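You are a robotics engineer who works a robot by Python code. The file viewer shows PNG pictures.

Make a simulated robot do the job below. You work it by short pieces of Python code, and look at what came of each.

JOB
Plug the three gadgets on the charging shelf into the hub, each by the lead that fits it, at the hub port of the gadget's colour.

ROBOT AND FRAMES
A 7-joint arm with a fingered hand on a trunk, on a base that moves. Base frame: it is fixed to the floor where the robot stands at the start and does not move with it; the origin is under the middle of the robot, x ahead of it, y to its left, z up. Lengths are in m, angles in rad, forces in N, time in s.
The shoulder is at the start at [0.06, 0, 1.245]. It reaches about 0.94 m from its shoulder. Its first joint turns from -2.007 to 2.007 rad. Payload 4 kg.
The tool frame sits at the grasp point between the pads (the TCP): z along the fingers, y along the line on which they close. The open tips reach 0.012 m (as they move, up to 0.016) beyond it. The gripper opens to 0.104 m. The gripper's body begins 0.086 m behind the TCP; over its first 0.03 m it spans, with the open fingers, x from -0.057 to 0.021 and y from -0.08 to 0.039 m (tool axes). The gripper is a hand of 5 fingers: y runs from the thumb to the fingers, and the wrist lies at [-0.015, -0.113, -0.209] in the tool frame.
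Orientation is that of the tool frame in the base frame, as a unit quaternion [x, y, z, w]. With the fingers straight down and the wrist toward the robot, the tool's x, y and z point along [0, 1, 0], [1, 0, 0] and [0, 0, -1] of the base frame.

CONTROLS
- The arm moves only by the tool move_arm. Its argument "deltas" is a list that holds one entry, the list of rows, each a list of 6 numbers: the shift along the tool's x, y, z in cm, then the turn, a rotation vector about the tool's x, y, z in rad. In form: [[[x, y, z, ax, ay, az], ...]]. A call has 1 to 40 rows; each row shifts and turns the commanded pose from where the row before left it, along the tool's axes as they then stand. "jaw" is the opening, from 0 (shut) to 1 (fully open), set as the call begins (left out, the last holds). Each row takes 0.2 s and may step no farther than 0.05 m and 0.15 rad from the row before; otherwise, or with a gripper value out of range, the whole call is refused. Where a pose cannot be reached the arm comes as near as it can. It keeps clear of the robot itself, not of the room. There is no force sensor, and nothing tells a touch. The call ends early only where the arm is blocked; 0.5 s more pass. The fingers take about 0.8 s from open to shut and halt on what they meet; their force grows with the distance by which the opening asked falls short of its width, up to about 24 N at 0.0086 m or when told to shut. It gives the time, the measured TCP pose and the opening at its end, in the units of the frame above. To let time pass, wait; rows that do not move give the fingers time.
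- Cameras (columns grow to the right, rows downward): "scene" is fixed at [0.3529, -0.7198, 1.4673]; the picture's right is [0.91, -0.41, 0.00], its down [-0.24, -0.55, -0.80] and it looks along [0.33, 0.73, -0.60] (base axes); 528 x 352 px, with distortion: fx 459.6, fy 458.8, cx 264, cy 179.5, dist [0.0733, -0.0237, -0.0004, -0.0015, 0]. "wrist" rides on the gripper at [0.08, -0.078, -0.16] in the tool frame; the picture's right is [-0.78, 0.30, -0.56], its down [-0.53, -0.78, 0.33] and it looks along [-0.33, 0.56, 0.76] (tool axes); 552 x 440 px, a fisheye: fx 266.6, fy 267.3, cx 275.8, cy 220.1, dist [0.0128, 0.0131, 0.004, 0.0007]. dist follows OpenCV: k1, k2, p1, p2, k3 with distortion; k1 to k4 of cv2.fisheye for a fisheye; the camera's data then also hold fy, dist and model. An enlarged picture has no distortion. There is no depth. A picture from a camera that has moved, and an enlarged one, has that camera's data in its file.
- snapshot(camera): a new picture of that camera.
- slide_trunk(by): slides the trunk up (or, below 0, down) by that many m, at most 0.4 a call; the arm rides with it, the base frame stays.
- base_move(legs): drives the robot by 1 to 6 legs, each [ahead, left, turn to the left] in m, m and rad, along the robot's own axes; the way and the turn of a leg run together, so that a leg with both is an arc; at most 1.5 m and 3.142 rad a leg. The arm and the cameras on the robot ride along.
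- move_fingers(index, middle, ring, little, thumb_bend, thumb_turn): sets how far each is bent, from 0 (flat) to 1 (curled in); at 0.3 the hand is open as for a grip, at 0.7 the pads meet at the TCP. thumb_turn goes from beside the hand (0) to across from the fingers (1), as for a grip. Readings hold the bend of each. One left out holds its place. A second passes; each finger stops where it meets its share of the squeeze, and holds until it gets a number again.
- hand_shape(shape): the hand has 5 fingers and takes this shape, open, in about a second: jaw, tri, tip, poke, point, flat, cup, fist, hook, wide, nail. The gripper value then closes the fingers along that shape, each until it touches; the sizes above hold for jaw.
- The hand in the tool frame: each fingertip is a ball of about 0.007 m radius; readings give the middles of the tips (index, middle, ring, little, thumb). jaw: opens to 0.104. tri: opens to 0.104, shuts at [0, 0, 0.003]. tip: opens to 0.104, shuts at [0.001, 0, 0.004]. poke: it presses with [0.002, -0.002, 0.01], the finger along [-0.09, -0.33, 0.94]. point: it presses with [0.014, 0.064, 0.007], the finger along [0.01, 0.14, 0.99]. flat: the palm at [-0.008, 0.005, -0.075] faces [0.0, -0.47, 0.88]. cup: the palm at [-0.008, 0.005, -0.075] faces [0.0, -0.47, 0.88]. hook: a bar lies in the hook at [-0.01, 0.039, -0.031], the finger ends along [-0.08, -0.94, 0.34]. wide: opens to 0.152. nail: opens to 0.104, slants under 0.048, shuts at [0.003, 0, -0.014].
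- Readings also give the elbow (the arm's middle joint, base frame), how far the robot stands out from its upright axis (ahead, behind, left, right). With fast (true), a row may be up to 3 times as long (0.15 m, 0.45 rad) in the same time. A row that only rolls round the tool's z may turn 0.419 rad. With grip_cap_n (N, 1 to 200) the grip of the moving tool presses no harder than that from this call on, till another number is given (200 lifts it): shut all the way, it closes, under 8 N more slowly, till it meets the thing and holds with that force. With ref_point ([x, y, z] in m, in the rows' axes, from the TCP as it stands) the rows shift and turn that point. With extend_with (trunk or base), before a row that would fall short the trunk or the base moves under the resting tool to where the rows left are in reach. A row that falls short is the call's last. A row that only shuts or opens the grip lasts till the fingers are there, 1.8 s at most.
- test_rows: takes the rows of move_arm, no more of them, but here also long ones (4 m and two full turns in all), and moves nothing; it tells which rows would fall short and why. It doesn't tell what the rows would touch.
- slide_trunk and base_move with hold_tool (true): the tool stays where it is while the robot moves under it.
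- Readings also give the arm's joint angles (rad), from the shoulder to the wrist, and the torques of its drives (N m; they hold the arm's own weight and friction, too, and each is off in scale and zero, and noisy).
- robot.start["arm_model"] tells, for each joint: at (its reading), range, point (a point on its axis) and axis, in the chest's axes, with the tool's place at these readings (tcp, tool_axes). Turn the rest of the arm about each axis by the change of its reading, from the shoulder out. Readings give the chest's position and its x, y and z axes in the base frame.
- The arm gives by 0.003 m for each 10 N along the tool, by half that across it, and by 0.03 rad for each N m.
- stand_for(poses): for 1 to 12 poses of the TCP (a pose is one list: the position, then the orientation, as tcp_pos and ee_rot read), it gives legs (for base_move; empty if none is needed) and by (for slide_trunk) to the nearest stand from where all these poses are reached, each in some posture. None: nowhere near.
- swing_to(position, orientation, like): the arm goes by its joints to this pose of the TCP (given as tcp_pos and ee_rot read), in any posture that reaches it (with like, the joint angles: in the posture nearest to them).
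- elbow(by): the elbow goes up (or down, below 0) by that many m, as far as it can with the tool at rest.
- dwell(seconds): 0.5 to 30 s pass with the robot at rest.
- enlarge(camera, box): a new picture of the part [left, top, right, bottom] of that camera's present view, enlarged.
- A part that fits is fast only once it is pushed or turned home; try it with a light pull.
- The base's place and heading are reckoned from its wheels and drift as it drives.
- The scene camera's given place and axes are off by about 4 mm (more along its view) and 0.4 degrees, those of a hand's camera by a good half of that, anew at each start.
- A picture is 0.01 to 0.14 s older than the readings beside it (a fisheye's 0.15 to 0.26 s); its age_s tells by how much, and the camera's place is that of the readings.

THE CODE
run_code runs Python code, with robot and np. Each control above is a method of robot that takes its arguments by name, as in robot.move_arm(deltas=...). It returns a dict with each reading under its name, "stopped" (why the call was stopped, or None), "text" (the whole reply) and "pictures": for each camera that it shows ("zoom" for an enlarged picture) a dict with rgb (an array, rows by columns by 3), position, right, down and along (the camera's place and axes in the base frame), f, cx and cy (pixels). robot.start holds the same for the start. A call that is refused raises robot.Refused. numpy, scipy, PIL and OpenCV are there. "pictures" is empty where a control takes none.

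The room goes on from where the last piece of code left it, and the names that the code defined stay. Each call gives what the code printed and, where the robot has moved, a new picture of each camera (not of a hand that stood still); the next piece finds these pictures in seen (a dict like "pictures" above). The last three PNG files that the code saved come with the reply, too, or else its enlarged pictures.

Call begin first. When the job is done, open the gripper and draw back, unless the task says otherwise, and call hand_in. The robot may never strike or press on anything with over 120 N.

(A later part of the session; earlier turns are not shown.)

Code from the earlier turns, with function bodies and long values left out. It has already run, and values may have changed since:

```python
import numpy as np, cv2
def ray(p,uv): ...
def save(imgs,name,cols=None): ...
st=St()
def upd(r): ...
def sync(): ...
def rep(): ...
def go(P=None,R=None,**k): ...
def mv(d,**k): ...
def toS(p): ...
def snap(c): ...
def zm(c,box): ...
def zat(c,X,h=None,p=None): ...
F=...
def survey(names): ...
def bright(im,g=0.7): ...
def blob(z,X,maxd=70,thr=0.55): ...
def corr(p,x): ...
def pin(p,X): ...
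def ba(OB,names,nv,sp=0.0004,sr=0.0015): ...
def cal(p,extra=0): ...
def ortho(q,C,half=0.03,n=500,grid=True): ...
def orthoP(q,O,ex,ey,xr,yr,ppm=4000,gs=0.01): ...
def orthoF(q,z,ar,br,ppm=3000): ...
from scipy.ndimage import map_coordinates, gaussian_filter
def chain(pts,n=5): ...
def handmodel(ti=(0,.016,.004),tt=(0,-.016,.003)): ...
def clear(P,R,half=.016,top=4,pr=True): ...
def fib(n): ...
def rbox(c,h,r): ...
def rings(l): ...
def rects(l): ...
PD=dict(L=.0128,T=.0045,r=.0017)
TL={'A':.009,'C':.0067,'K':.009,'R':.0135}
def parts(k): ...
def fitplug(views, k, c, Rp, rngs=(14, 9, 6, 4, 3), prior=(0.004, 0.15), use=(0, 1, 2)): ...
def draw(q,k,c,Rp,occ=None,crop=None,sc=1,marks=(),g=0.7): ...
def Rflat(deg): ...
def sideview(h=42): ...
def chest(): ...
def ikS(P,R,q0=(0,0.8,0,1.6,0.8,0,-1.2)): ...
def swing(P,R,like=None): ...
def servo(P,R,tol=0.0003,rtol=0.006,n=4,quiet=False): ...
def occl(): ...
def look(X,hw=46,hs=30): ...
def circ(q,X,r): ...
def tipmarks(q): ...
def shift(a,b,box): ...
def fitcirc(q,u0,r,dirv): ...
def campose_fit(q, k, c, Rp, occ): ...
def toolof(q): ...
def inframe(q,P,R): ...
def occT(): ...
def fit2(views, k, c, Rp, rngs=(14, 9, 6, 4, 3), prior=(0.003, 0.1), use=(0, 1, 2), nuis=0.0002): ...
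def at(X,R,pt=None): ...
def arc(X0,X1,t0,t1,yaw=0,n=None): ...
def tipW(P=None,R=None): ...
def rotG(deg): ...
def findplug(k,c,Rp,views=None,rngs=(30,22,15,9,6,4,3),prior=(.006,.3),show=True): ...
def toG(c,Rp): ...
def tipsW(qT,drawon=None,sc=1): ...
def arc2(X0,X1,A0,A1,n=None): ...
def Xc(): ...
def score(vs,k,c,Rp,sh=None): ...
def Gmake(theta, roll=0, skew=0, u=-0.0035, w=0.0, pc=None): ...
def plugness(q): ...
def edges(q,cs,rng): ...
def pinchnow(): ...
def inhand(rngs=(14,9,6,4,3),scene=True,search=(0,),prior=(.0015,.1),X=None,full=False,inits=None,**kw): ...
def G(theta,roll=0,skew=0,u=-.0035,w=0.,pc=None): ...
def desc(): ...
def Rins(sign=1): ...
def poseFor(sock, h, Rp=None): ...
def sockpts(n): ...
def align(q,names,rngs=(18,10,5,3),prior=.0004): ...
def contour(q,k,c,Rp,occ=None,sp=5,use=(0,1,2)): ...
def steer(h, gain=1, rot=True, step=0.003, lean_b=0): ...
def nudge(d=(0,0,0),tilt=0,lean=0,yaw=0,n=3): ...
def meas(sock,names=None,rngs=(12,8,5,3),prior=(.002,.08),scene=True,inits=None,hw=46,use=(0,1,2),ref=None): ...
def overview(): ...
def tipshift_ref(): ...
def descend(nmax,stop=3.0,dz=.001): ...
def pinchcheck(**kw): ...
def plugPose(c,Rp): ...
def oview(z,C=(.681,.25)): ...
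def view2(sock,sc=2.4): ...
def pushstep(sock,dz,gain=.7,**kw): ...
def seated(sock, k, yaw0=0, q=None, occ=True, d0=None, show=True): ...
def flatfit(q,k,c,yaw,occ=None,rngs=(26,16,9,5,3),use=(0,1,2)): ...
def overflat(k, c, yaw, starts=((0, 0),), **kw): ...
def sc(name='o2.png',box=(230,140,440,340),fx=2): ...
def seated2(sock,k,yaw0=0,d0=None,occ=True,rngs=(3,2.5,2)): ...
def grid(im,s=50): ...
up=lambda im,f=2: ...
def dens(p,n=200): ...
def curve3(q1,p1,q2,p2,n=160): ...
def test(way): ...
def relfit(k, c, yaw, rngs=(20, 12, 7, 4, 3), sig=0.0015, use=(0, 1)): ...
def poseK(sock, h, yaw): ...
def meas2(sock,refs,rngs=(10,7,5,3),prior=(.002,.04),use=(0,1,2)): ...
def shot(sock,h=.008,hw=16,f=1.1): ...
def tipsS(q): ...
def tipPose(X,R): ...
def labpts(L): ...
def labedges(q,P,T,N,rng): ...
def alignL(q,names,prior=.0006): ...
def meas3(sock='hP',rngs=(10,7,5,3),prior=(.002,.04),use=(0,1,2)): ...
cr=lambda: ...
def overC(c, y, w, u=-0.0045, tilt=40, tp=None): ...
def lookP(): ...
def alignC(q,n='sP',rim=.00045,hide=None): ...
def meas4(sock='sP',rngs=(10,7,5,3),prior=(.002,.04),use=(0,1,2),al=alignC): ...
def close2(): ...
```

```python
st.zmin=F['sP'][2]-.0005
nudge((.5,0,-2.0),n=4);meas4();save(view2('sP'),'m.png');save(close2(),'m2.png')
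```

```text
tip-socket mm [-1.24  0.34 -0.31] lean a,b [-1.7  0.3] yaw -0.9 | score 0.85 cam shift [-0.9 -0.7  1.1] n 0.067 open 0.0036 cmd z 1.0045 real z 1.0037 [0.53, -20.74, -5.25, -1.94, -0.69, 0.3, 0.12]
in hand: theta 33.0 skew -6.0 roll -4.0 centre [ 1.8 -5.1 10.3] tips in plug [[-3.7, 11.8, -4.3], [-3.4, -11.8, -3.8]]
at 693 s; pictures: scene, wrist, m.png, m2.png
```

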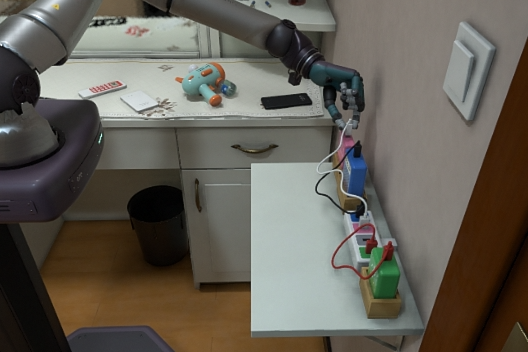

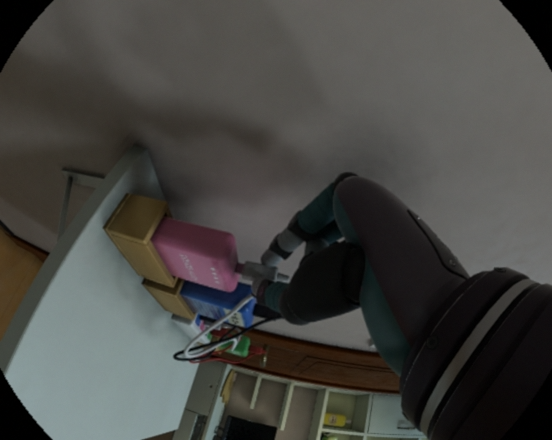

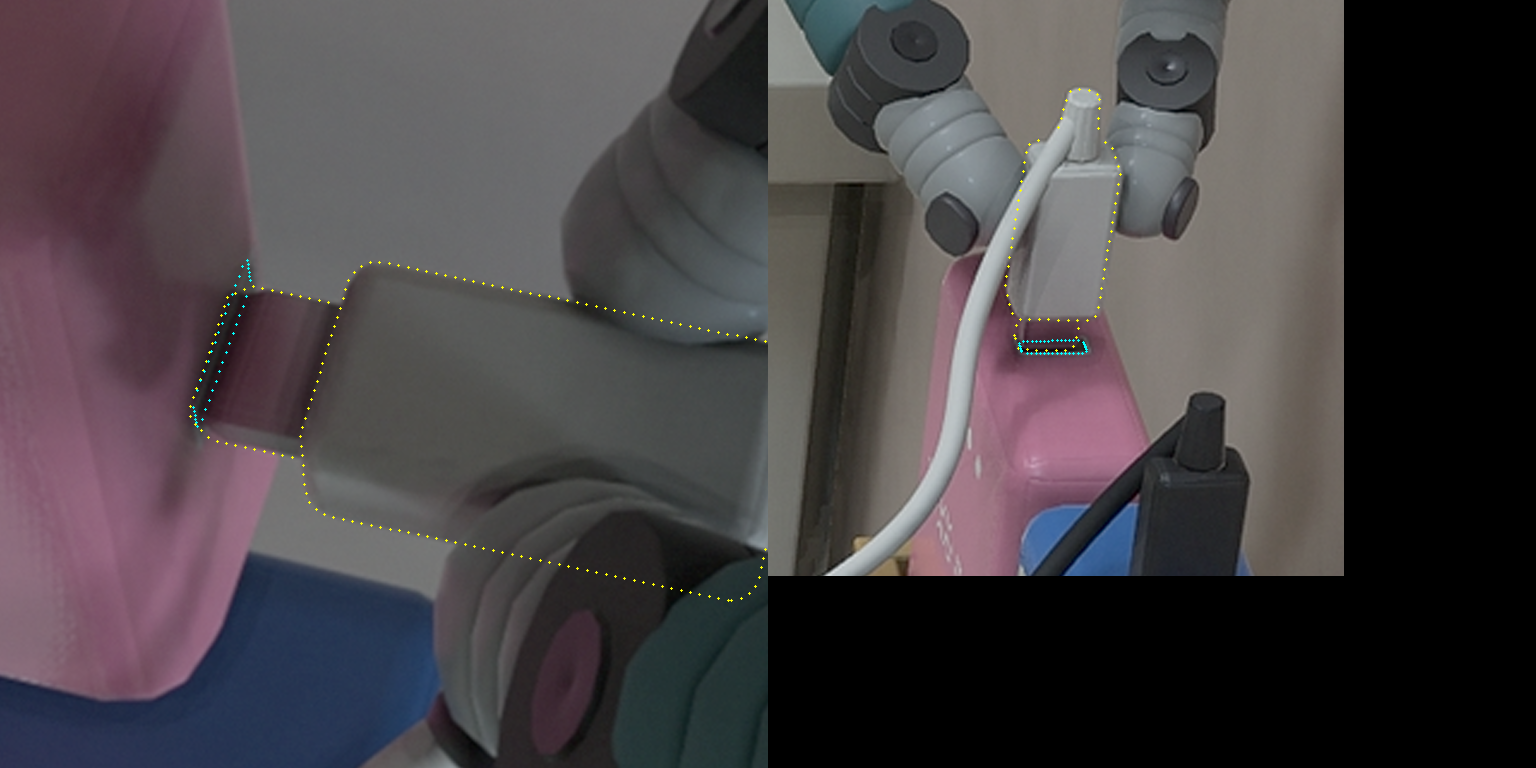

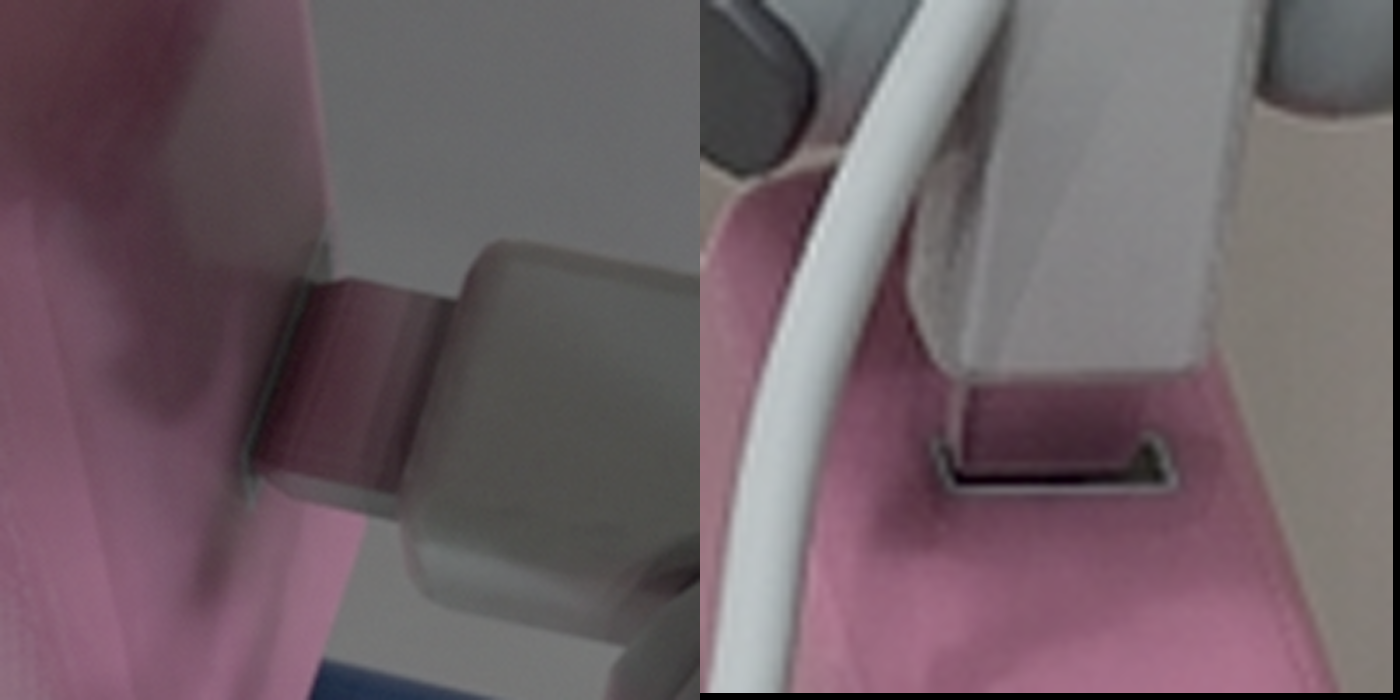

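```python
nudge((.9,-.1,-.3),n=2);nudge((0,0,-1.4),n=3);meas4(use=(0,2));save(view2('sP'),'m.png');save(close2(),'m2.png')
```

```text
tip-socket mm [-1.28  2.35 -0.73] lean a,b [-7.3  4.1] yaw 0.5 | score 0.60 cam shift [1.  0.  2.1] n 0.061 open 0.0033 cmd z 1.0028 real z 1.0022 [0.67, -20.13, -4.69, -1.54, -0.31, 0.31, 0.11]
in hand: theta 28.7 skew -11.2 roll -3.5 centre [ 0.9 -6.  10.1] tips in plug [[-2.9, 11.8, -5.0], [-3.2, -11.5, -3.8]]
at 696 s; pictures: scene, wrist, m.png, m2.png
```

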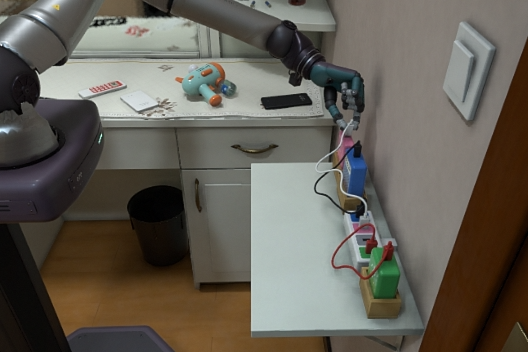

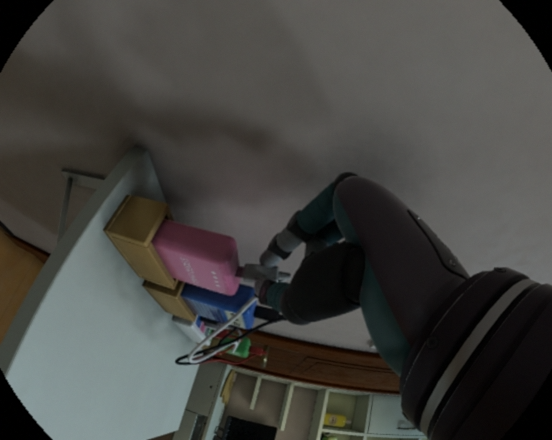

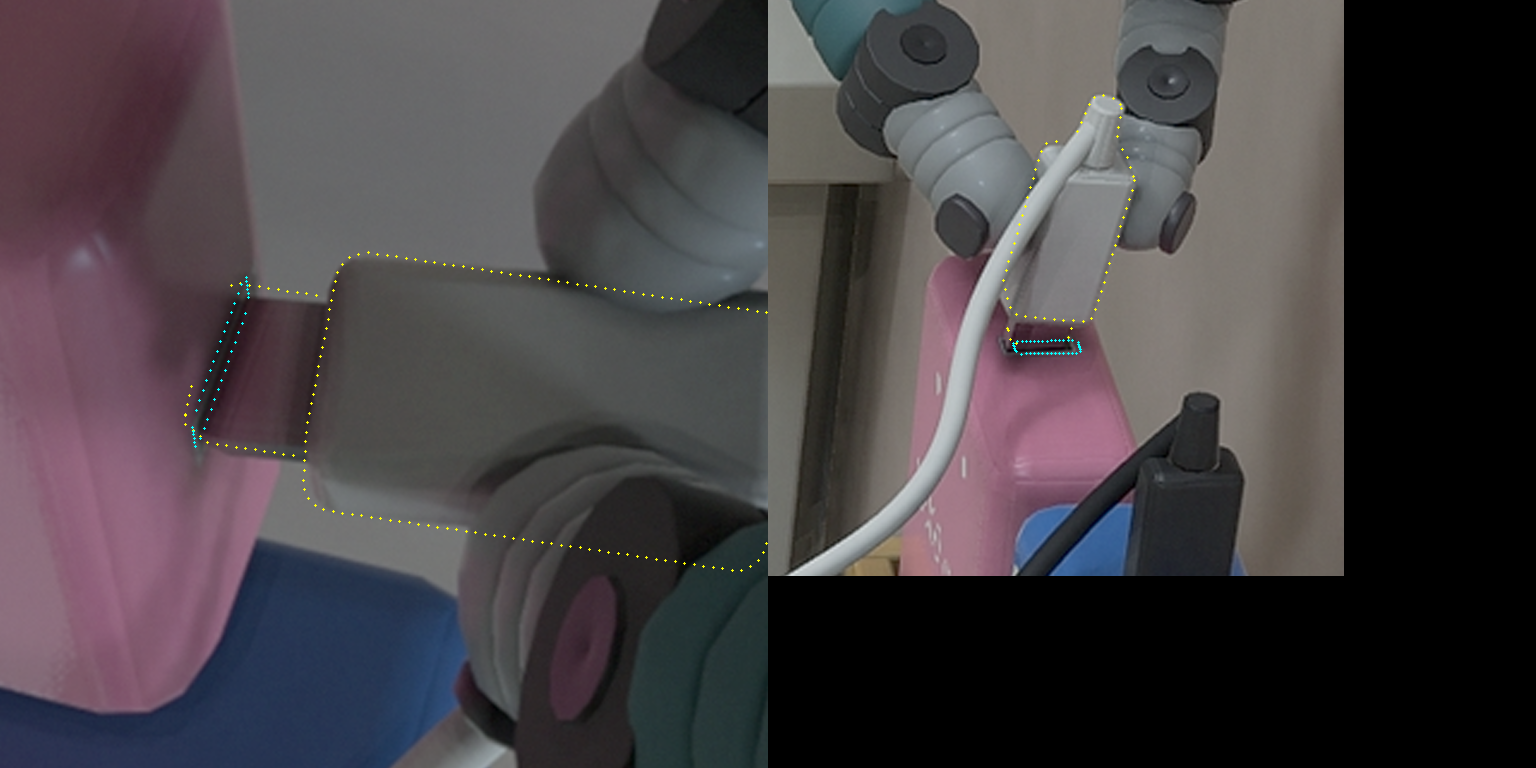

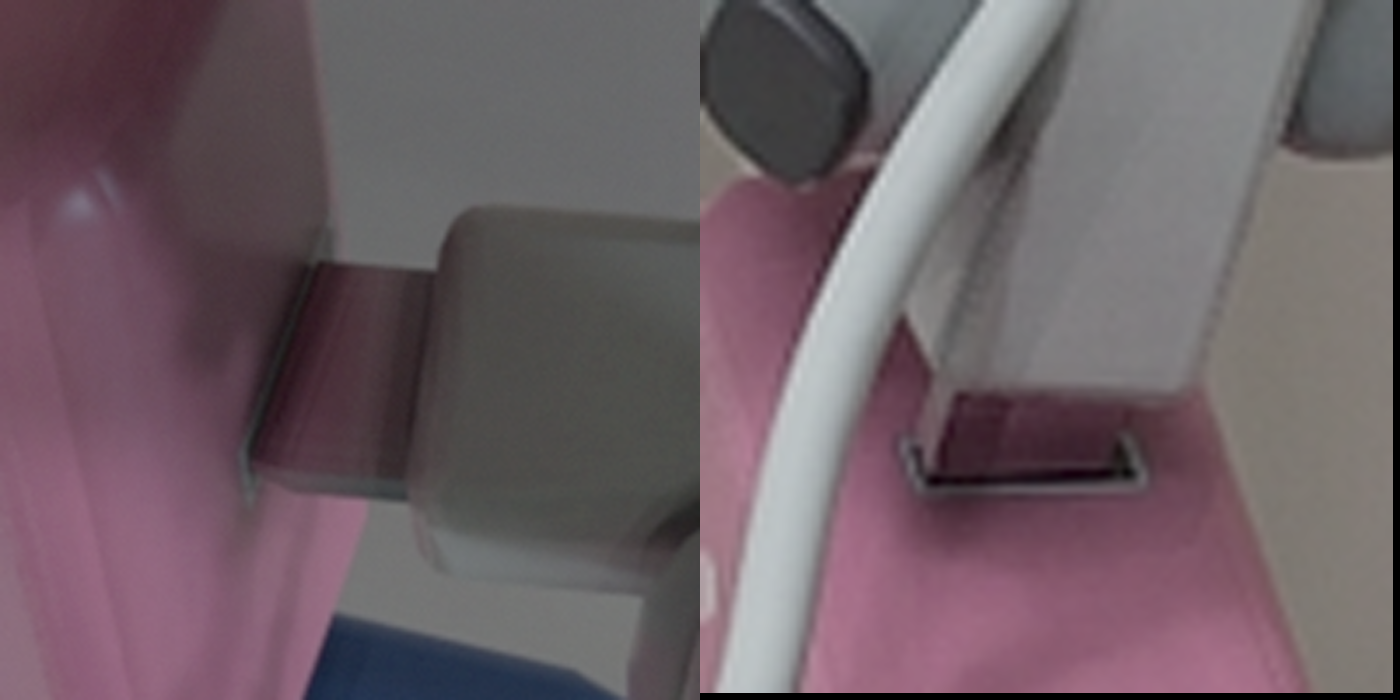

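```python
nudge((-1.0,0,2.2),n=3);nudge((0,0,5),n=4);st.zmin=None
st.gc,st.gR=G(33,roll=-3.5,skew=-6,u=-.004,w=-.004);st.gc[1]=-.0052
meas4();save(view2('sP'),'m.png');tp,ims=pinchcheck(full=True);save(ims,'m2.png');print(st.r['fingertips'])
```

```text
tip-socket mm [-1.05 -0.91  3.19] lean a,b [-2.6 -0.7] yaw -0.4 | score 0.83 cam shift [ 0.  -0.3  1.4] n 0.087 open 0.0044 cmd z 1.0100 real z 1.0075 [0.39, -21.26, -5.68, -2.52, -1.01, 0.21, 0.06]
in hand: theta 33.8 skew -6.9 roll -3.5 centre [ 1.8 -4.9 11. ] tips in plug [[-4.3, 11.4, -5.2], [-5.2, -12.7, -3.7]]
in hand: theta 33.9 skew -6.9 roll -3.9 centre [ 1.8 -4.9 10.9] tips in plug [[-4.3, 11.5, -5.2], [-5.2, -12.6, -3.5]]
  score 0.81 shift [array([-0.2,  0.3, -0.2])] t 699.7
 tips tool [[1.2, 6.7, 5.7], [-0.4, -16.5, 4.0]] in plug [[-4.8, 10.9, -4.8], [-4.2, -12.5, -3.7]]
[[0.0016, 0.0093, 0.0051], [-0.0077, -0.0024, -0.0559], [-0.0254, -0.0049, -0.063], [-0.0364, -0.0065, -0.0684], [-0.0016, -0.0146, 0.003]]
at 700 s; pictures: scene, wrist, m.png, m2.png
```

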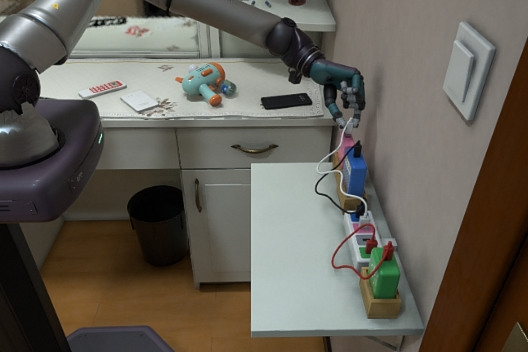

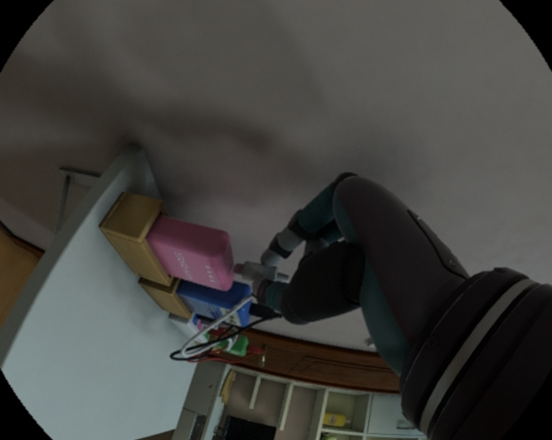

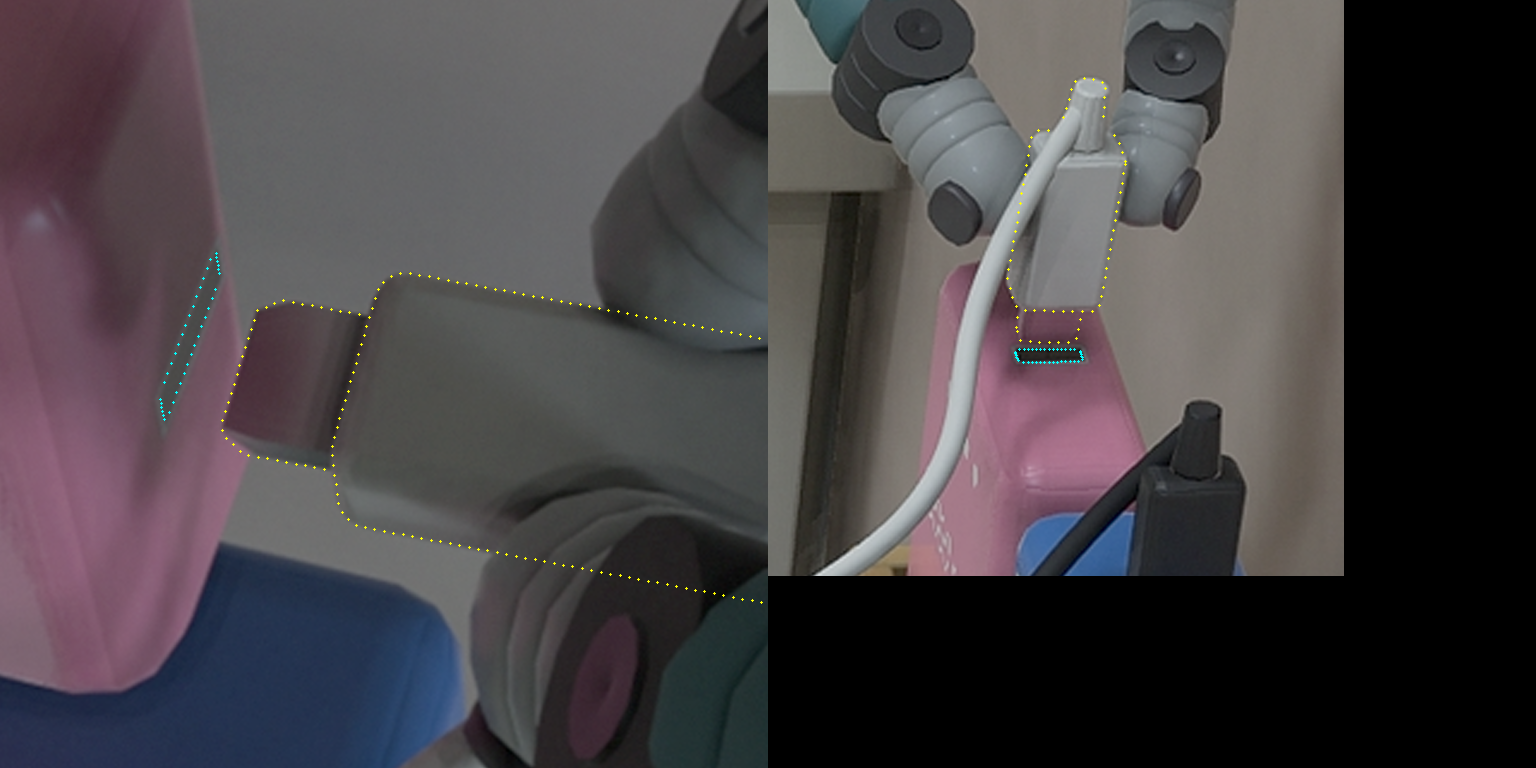

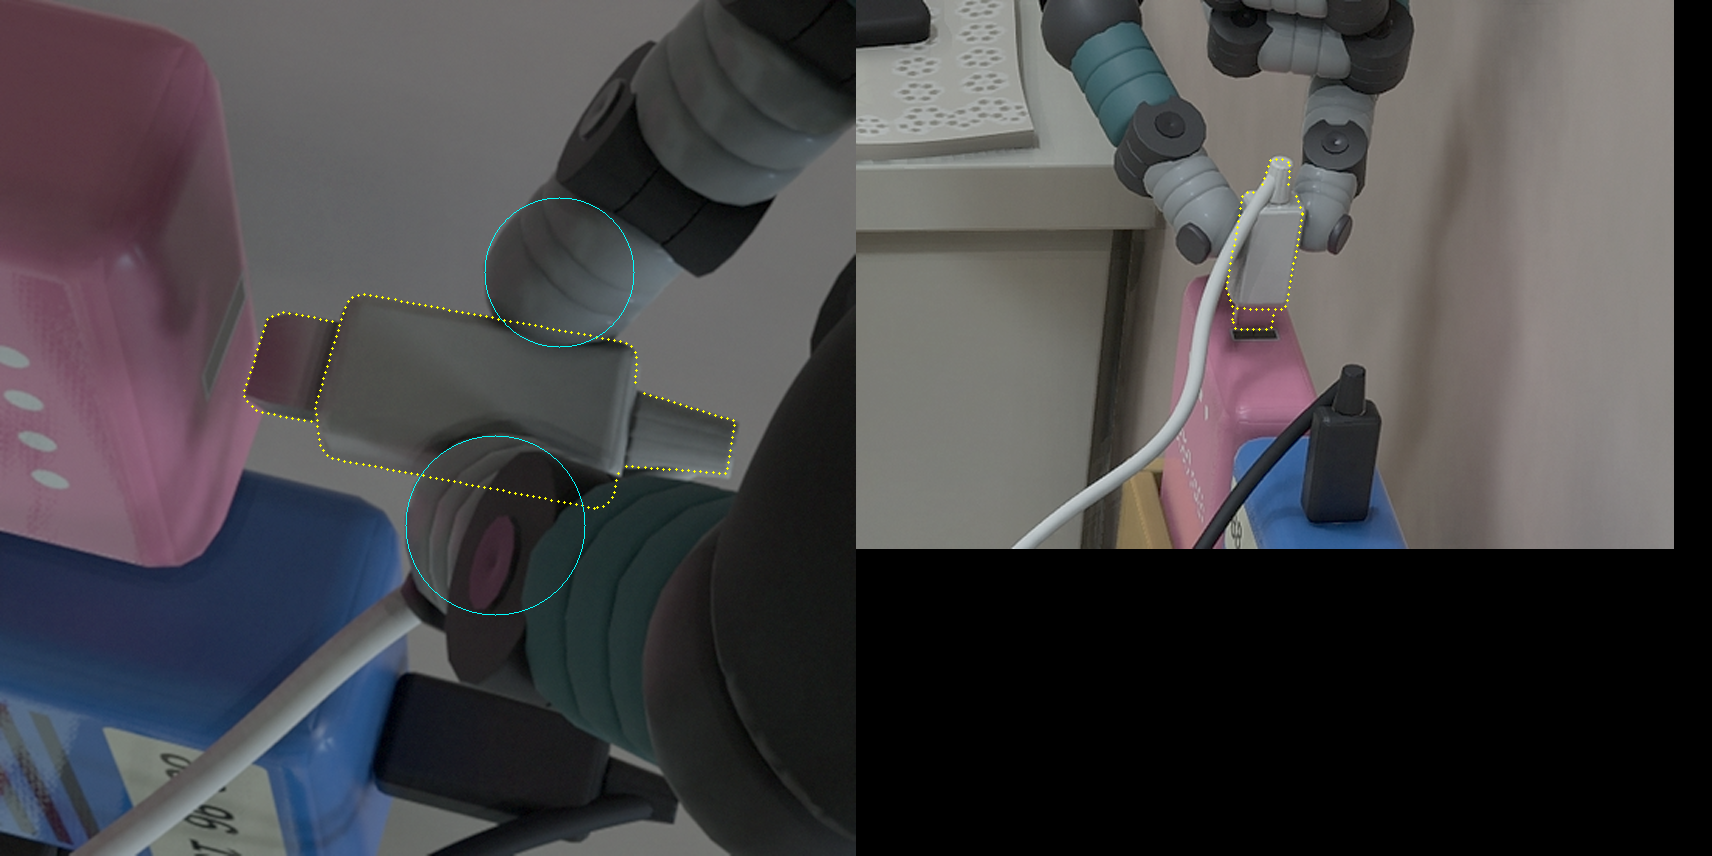

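```python
st.tip[1]+=.0004
steer(.004);meas4();steer(.0018,rot=False,gain=.8);meas4();save(view2('sP'),'m.png');save(close2(),'m2.png')
```

```text
tip-socket mm [-0.18  0.3   4.89] lean a,b [-0.4  0.5] yaw 1.3 | score 0.85 cam shift [-0.7 -0.7  1.3] n 0.088 open 0.0044 cmd z 1.0112 real z 1.0094 [0.53, -21.07, -5.84, -2.21, -0.96, 0.28, 0.08]
in hand: theta 33.4 skew -7.1 roll -2.3 centre [ 1.9 -5.  10.6] tips in plug [[-4.2, 11.7, -4.6], [-5.1, -12.4, -3.6]]
tip-socket mm [-0.05  0.4   1.68] lean a,b [-0.4  0.4] yaw 0.9 | score 0.86 cam shift [-0.8 -0.7  1.1] n 0.077 open 0.0044 cmd z 1.0081 real z 1.0062 [0.36, -21.52, -5.82, -2.29, -0.96, 0.22, 0.06]
in hand: theta 33.6 skew -7.1 roll -2.6 centre [ 1.8 -5.  10.8] tips in plug [[-4.2, 11.6, -4.8], [-5.1, -12.5, -3.7]]
at 702 s; pictures: scene, wrist, m.png, m2.png
```

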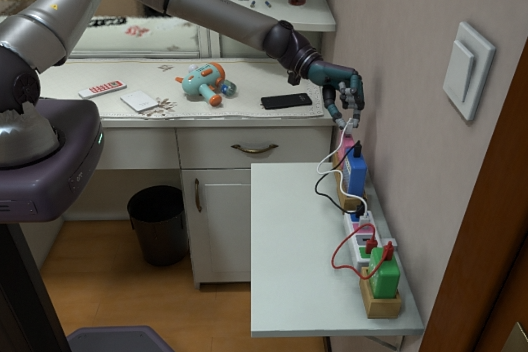

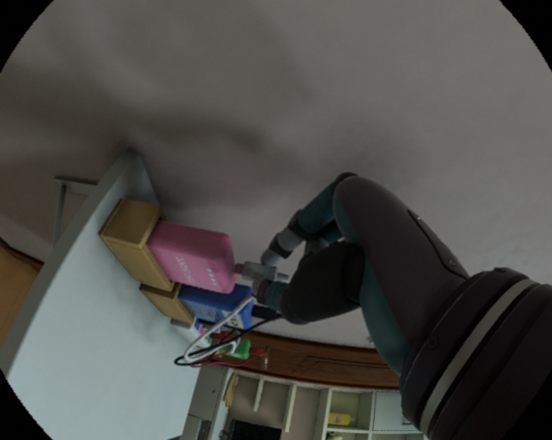

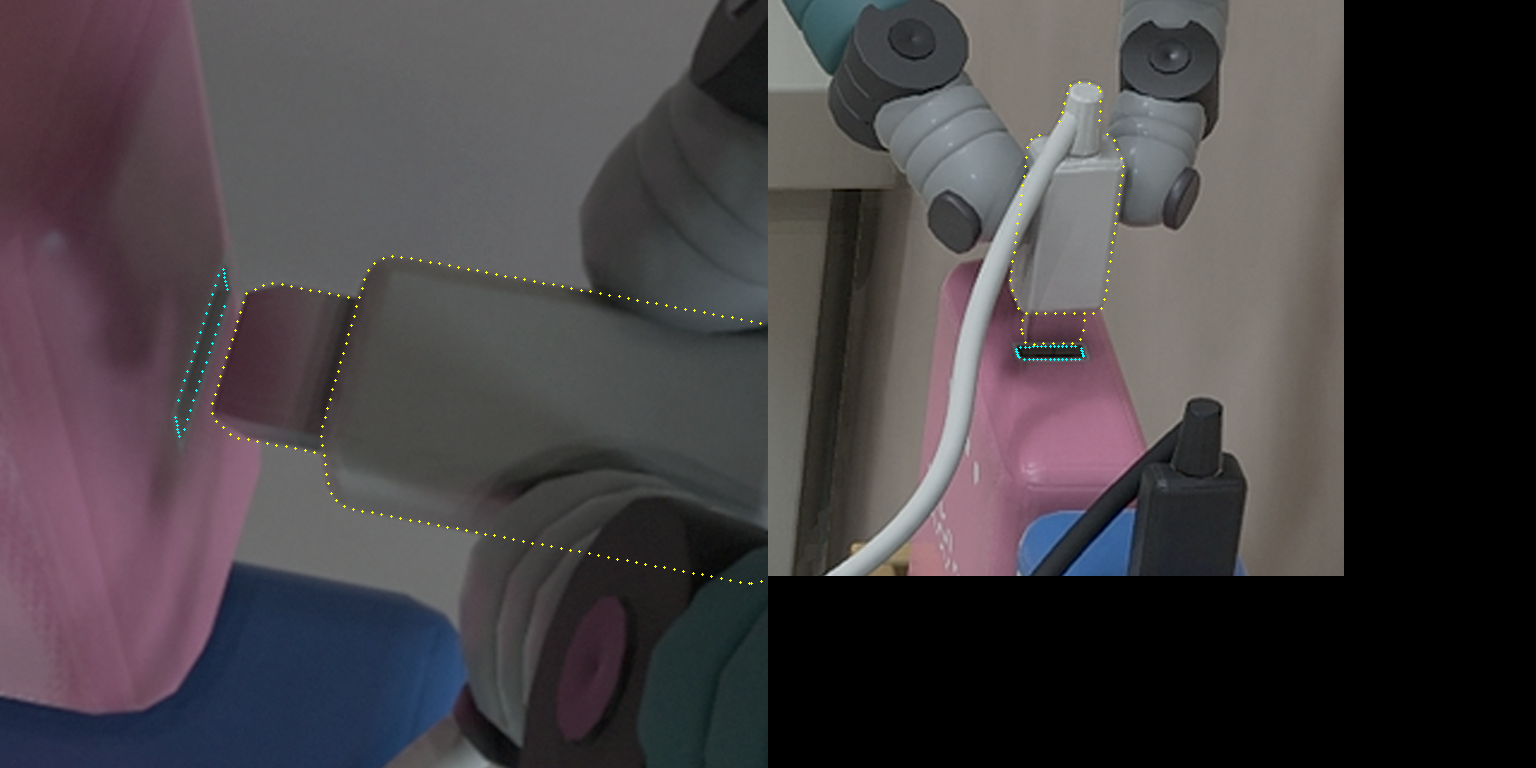

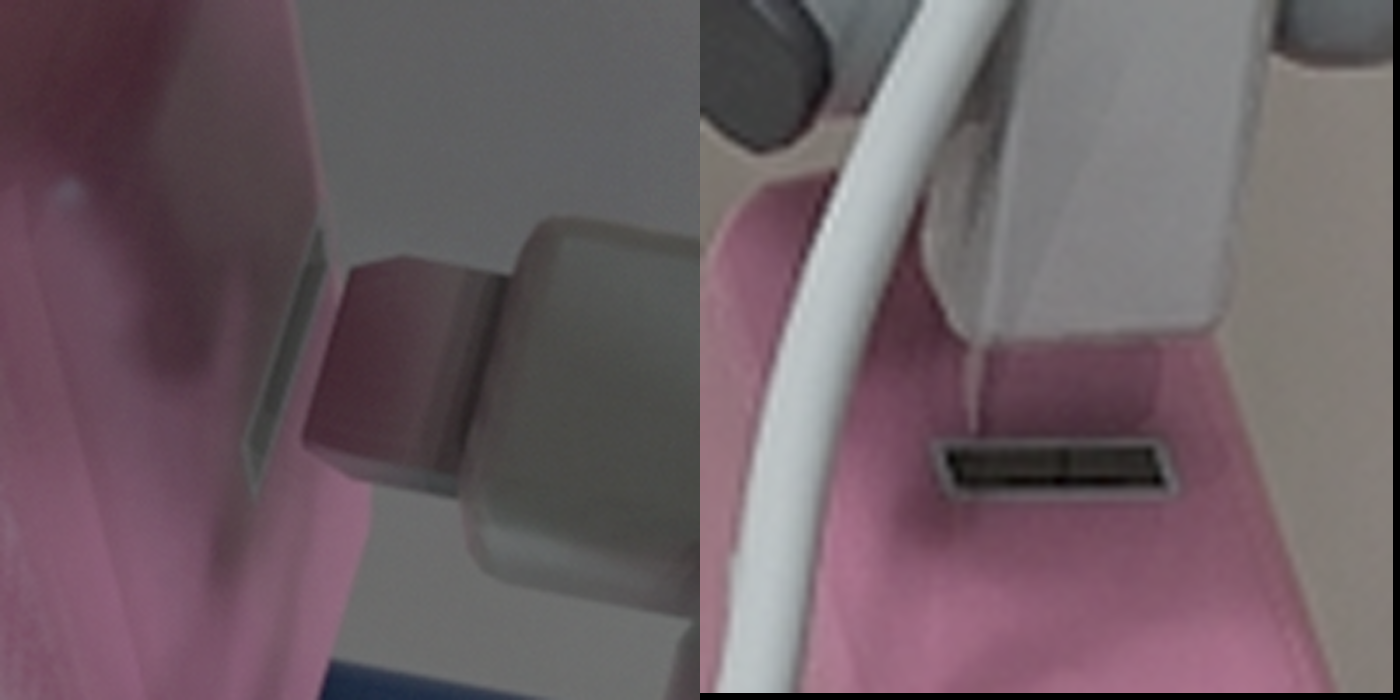

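```python
import inspect
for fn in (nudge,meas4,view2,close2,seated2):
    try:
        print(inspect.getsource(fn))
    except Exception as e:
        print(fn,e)
print({k:v for k,v in vars(st).items() if not k.startswith('_') and k not in('r','last')}.keys())
r=meas4()
save(view2('sP'),'v.png') if False else None
```

```text
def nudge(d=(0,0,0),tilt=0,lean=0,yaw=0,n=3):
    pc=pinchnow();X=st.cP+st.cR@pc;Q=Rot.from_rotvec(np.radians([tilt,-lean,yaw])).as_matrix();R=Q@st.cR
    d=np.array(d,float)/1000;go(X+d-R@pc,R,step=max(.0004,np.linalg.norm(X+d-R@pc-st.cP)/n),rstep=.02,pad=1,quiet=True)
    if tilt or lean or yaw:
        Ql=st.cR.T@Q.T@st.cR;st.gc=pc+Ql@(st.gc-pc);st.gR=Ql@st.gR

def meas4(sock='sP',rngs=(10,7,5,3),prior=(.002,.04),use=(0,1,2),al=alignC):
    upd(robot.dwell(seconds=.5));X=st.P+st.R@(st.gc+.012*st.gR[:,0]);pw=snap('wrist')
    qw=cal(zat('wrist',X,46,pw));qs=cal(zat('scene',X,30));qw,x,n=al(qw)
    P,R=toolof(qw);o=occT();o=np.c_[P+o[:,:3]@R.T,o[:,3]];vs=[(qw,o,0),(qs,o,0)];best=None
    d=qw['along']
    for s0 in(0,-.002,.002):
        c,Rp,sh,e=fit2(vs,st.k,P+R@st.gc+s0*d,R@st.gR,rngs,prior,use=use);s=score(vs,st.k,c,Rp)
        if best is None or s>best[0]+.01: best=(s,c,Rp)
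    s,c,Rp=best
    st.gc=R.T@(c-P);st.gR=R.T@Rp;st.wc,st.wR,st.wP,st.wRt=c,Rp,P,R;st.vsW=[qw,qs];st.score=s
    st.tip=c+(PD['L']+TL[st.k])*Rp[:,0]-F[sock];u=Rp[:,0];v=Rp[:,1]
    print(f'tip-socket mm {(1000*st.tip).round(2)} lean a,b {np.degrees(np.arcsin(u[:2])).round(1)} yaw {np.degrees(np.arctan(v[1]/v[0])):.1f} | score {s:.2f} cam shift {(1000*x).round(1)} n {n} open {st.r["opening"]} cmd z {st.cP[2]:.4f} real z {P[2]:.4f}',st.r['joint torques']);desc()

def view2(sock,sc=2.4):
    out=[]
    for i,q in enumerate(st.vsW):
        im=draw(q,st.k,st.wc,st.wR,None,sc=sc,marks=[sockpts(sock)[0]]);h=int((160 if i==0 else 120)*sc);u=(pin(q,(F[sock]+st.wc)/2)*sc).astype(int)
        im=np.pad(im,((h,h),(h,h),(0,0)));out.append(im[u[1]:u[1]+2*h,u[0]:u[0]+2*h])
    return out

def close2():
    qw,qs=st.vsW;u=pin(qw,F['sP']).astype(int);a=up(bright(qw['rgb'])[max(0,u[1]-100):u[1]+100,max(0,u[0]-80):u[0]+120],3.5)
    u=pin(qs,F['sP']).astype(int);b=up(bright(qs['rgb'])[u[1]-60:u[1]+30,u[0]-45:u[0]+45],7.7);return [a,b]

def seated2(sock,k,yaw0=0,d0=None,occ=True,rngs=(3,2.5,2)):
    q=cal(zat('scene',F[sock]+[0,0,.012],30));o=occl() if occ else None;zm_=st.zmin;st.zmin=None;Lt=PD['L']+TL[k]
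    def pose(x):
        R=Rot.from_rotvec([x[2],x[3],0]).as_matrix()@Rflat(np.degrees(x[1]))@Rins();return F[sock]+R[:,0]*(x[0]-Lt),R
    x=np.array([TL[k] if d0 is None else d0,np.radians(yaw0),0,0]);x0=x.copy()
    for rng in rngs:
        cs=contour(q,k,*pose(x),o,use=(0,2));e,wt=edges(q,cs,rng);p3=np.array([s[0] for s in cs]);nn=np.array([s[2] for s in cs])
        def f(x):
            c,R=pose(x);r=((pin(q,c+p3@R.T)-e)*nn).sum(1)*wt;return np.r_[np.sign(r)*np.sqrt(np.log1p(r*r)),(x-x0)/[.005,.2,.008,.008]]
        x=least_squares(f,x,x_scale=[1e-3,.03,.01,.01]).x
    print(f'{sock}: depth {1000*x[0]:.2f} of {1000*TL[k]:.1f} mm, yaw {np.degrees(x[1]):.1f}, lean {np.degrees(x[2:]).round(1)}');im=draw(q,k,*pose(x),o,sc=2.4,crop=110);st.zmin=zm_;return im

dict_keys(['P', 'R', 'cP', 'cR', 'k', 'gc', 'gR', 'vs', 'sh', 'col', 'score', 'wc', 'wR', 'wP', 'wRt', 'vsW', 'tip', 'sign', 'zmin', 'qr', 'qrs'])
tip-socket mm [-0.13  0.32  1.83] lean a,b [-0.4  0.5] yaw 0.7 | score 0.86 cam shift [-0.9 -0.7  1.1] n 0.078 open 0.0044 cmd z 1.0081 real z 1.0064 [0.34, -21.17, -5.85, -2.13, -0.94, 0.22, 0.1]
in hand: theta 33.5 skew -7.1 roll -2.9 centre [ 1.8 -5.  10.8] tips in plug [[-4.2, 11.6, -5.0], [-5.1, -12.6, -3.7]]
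at 703 s; pictures: scene, wrist, 1986_zoom.png, 1988_zoom.png
```

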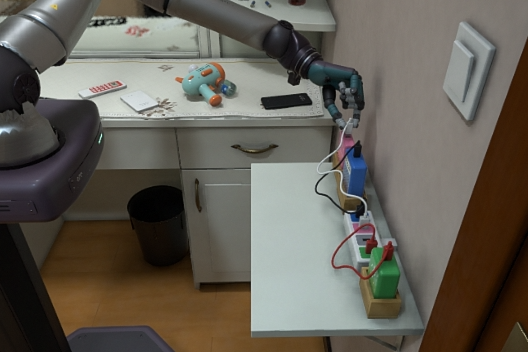

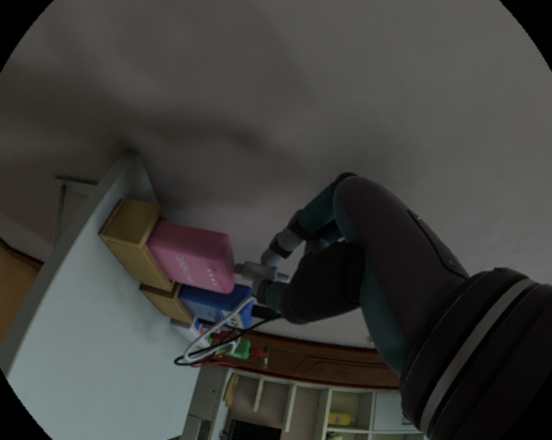

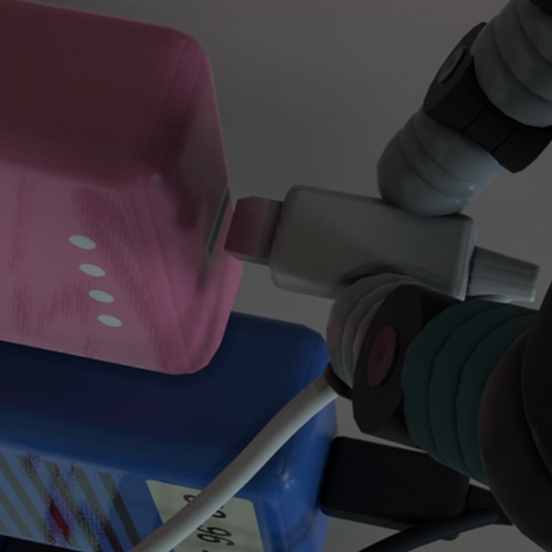

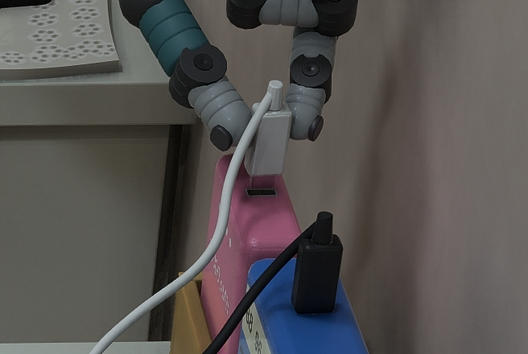

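```python
st.zmin=F['sP'][2]-.0005
nudge((0,-.25,-2.5),n=4)
meas4()
save(view2('sP'),'v.png');save(close2(),'c.png')
```

```text
tip-socket mm [1.24 0.68 0.3 ] lean a,b [-0.3 -2.3] yaw 1.9 | score 0.74 cam shift [ 1.   0.6 -0.2] n 0.067 open 0.0044 cmd z 1.0056 real z 1.0040 [0.45, -20.46, -5.27, -1.9, -0.57, 0.23, 0.11]
in hand: theta 36.3 skew -7.2 roll -1.2 centre [ 1.7 -5.4  9.3] tips in plug [[-3.6, 12.3, -3.3], [-4.4, -11.9, -2.6]]
at 705 s; pictures: scene, wrist, v.png, c.png
```

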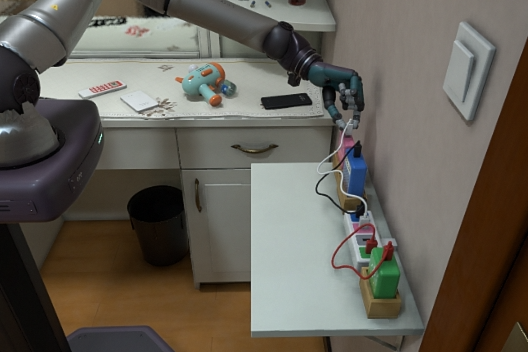

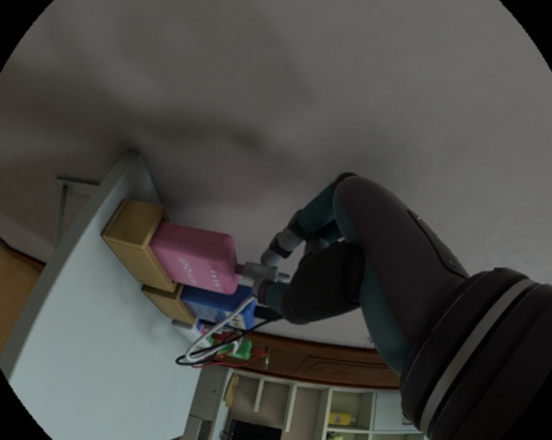

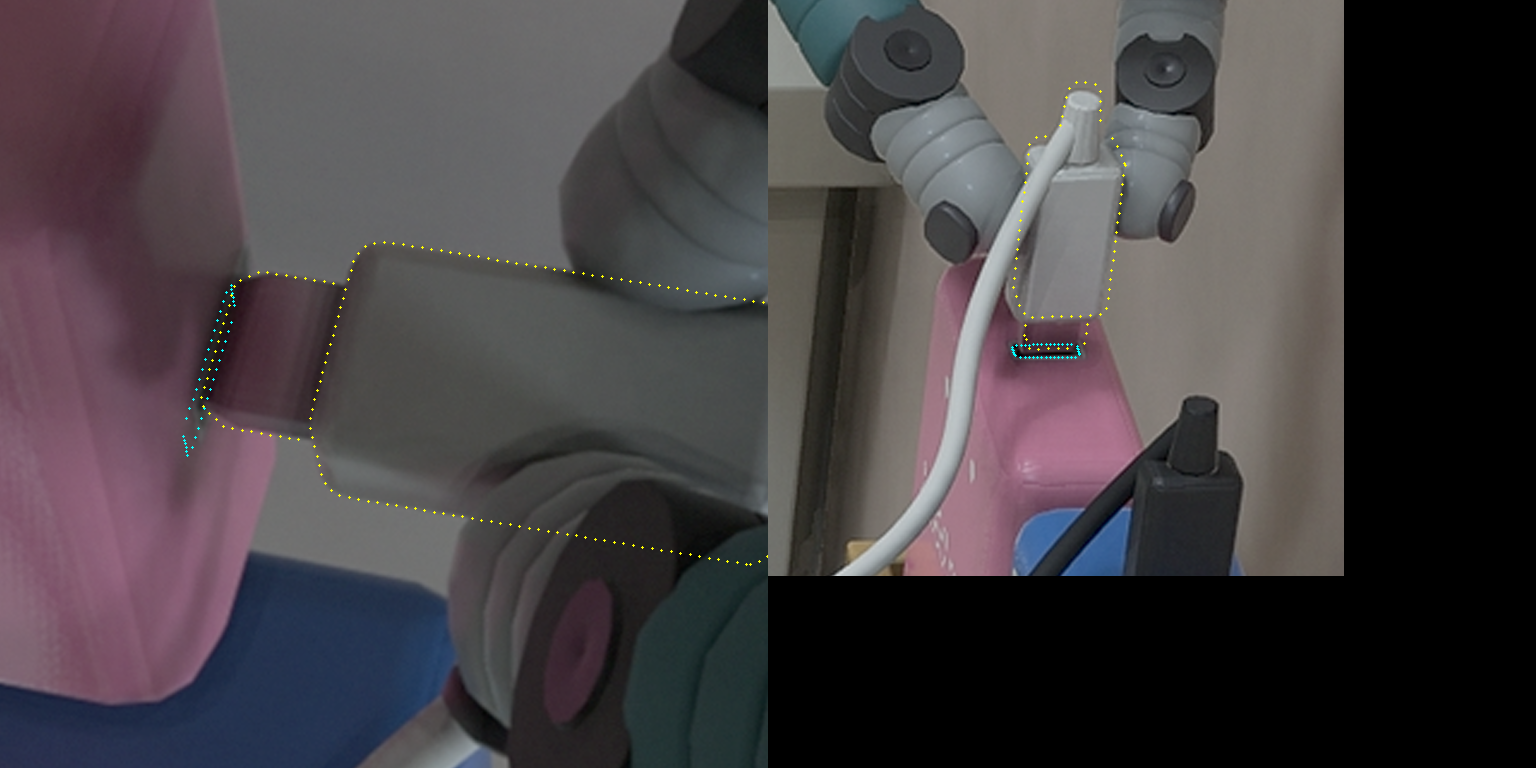

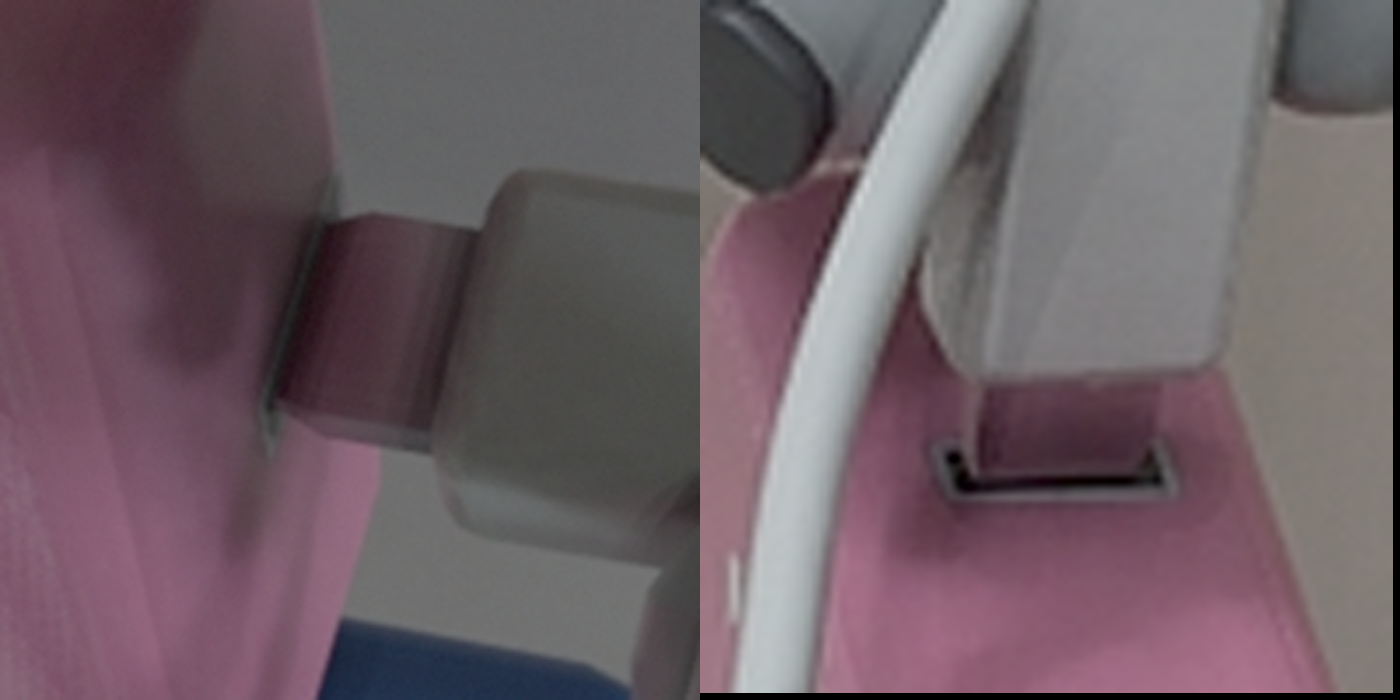

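```python
st.zmin=None
nudge((-.35,-.45,-1.2),n=3)
meas4(use=(0,2))
save(view2('sP'),'v.png');save(close2(),'c.png')
```

```text
tip-socket mm [-1.31  0.59 -0.59] lean a,b [-2.2  3.9] yaw 5.1 | score 0.82 cam shift [-0.3 -0.5  1.5] n 0.067 open 0.0024 cmd z 1.0044 real z 1.0029 [0.52, -20.12, -5.11, -1.57, -0.47, 0.3, 0.09]
in hand: theta 29.8 skew -8.7 roll 0.9 centre [ 1.7 -5.5  9. ] tips in plug [[-3.4, 12.5, -2.7], [-4.3, -11.0, -3.0]]
at 706 s; pictures: scene, wrist, v.png, c.png
```

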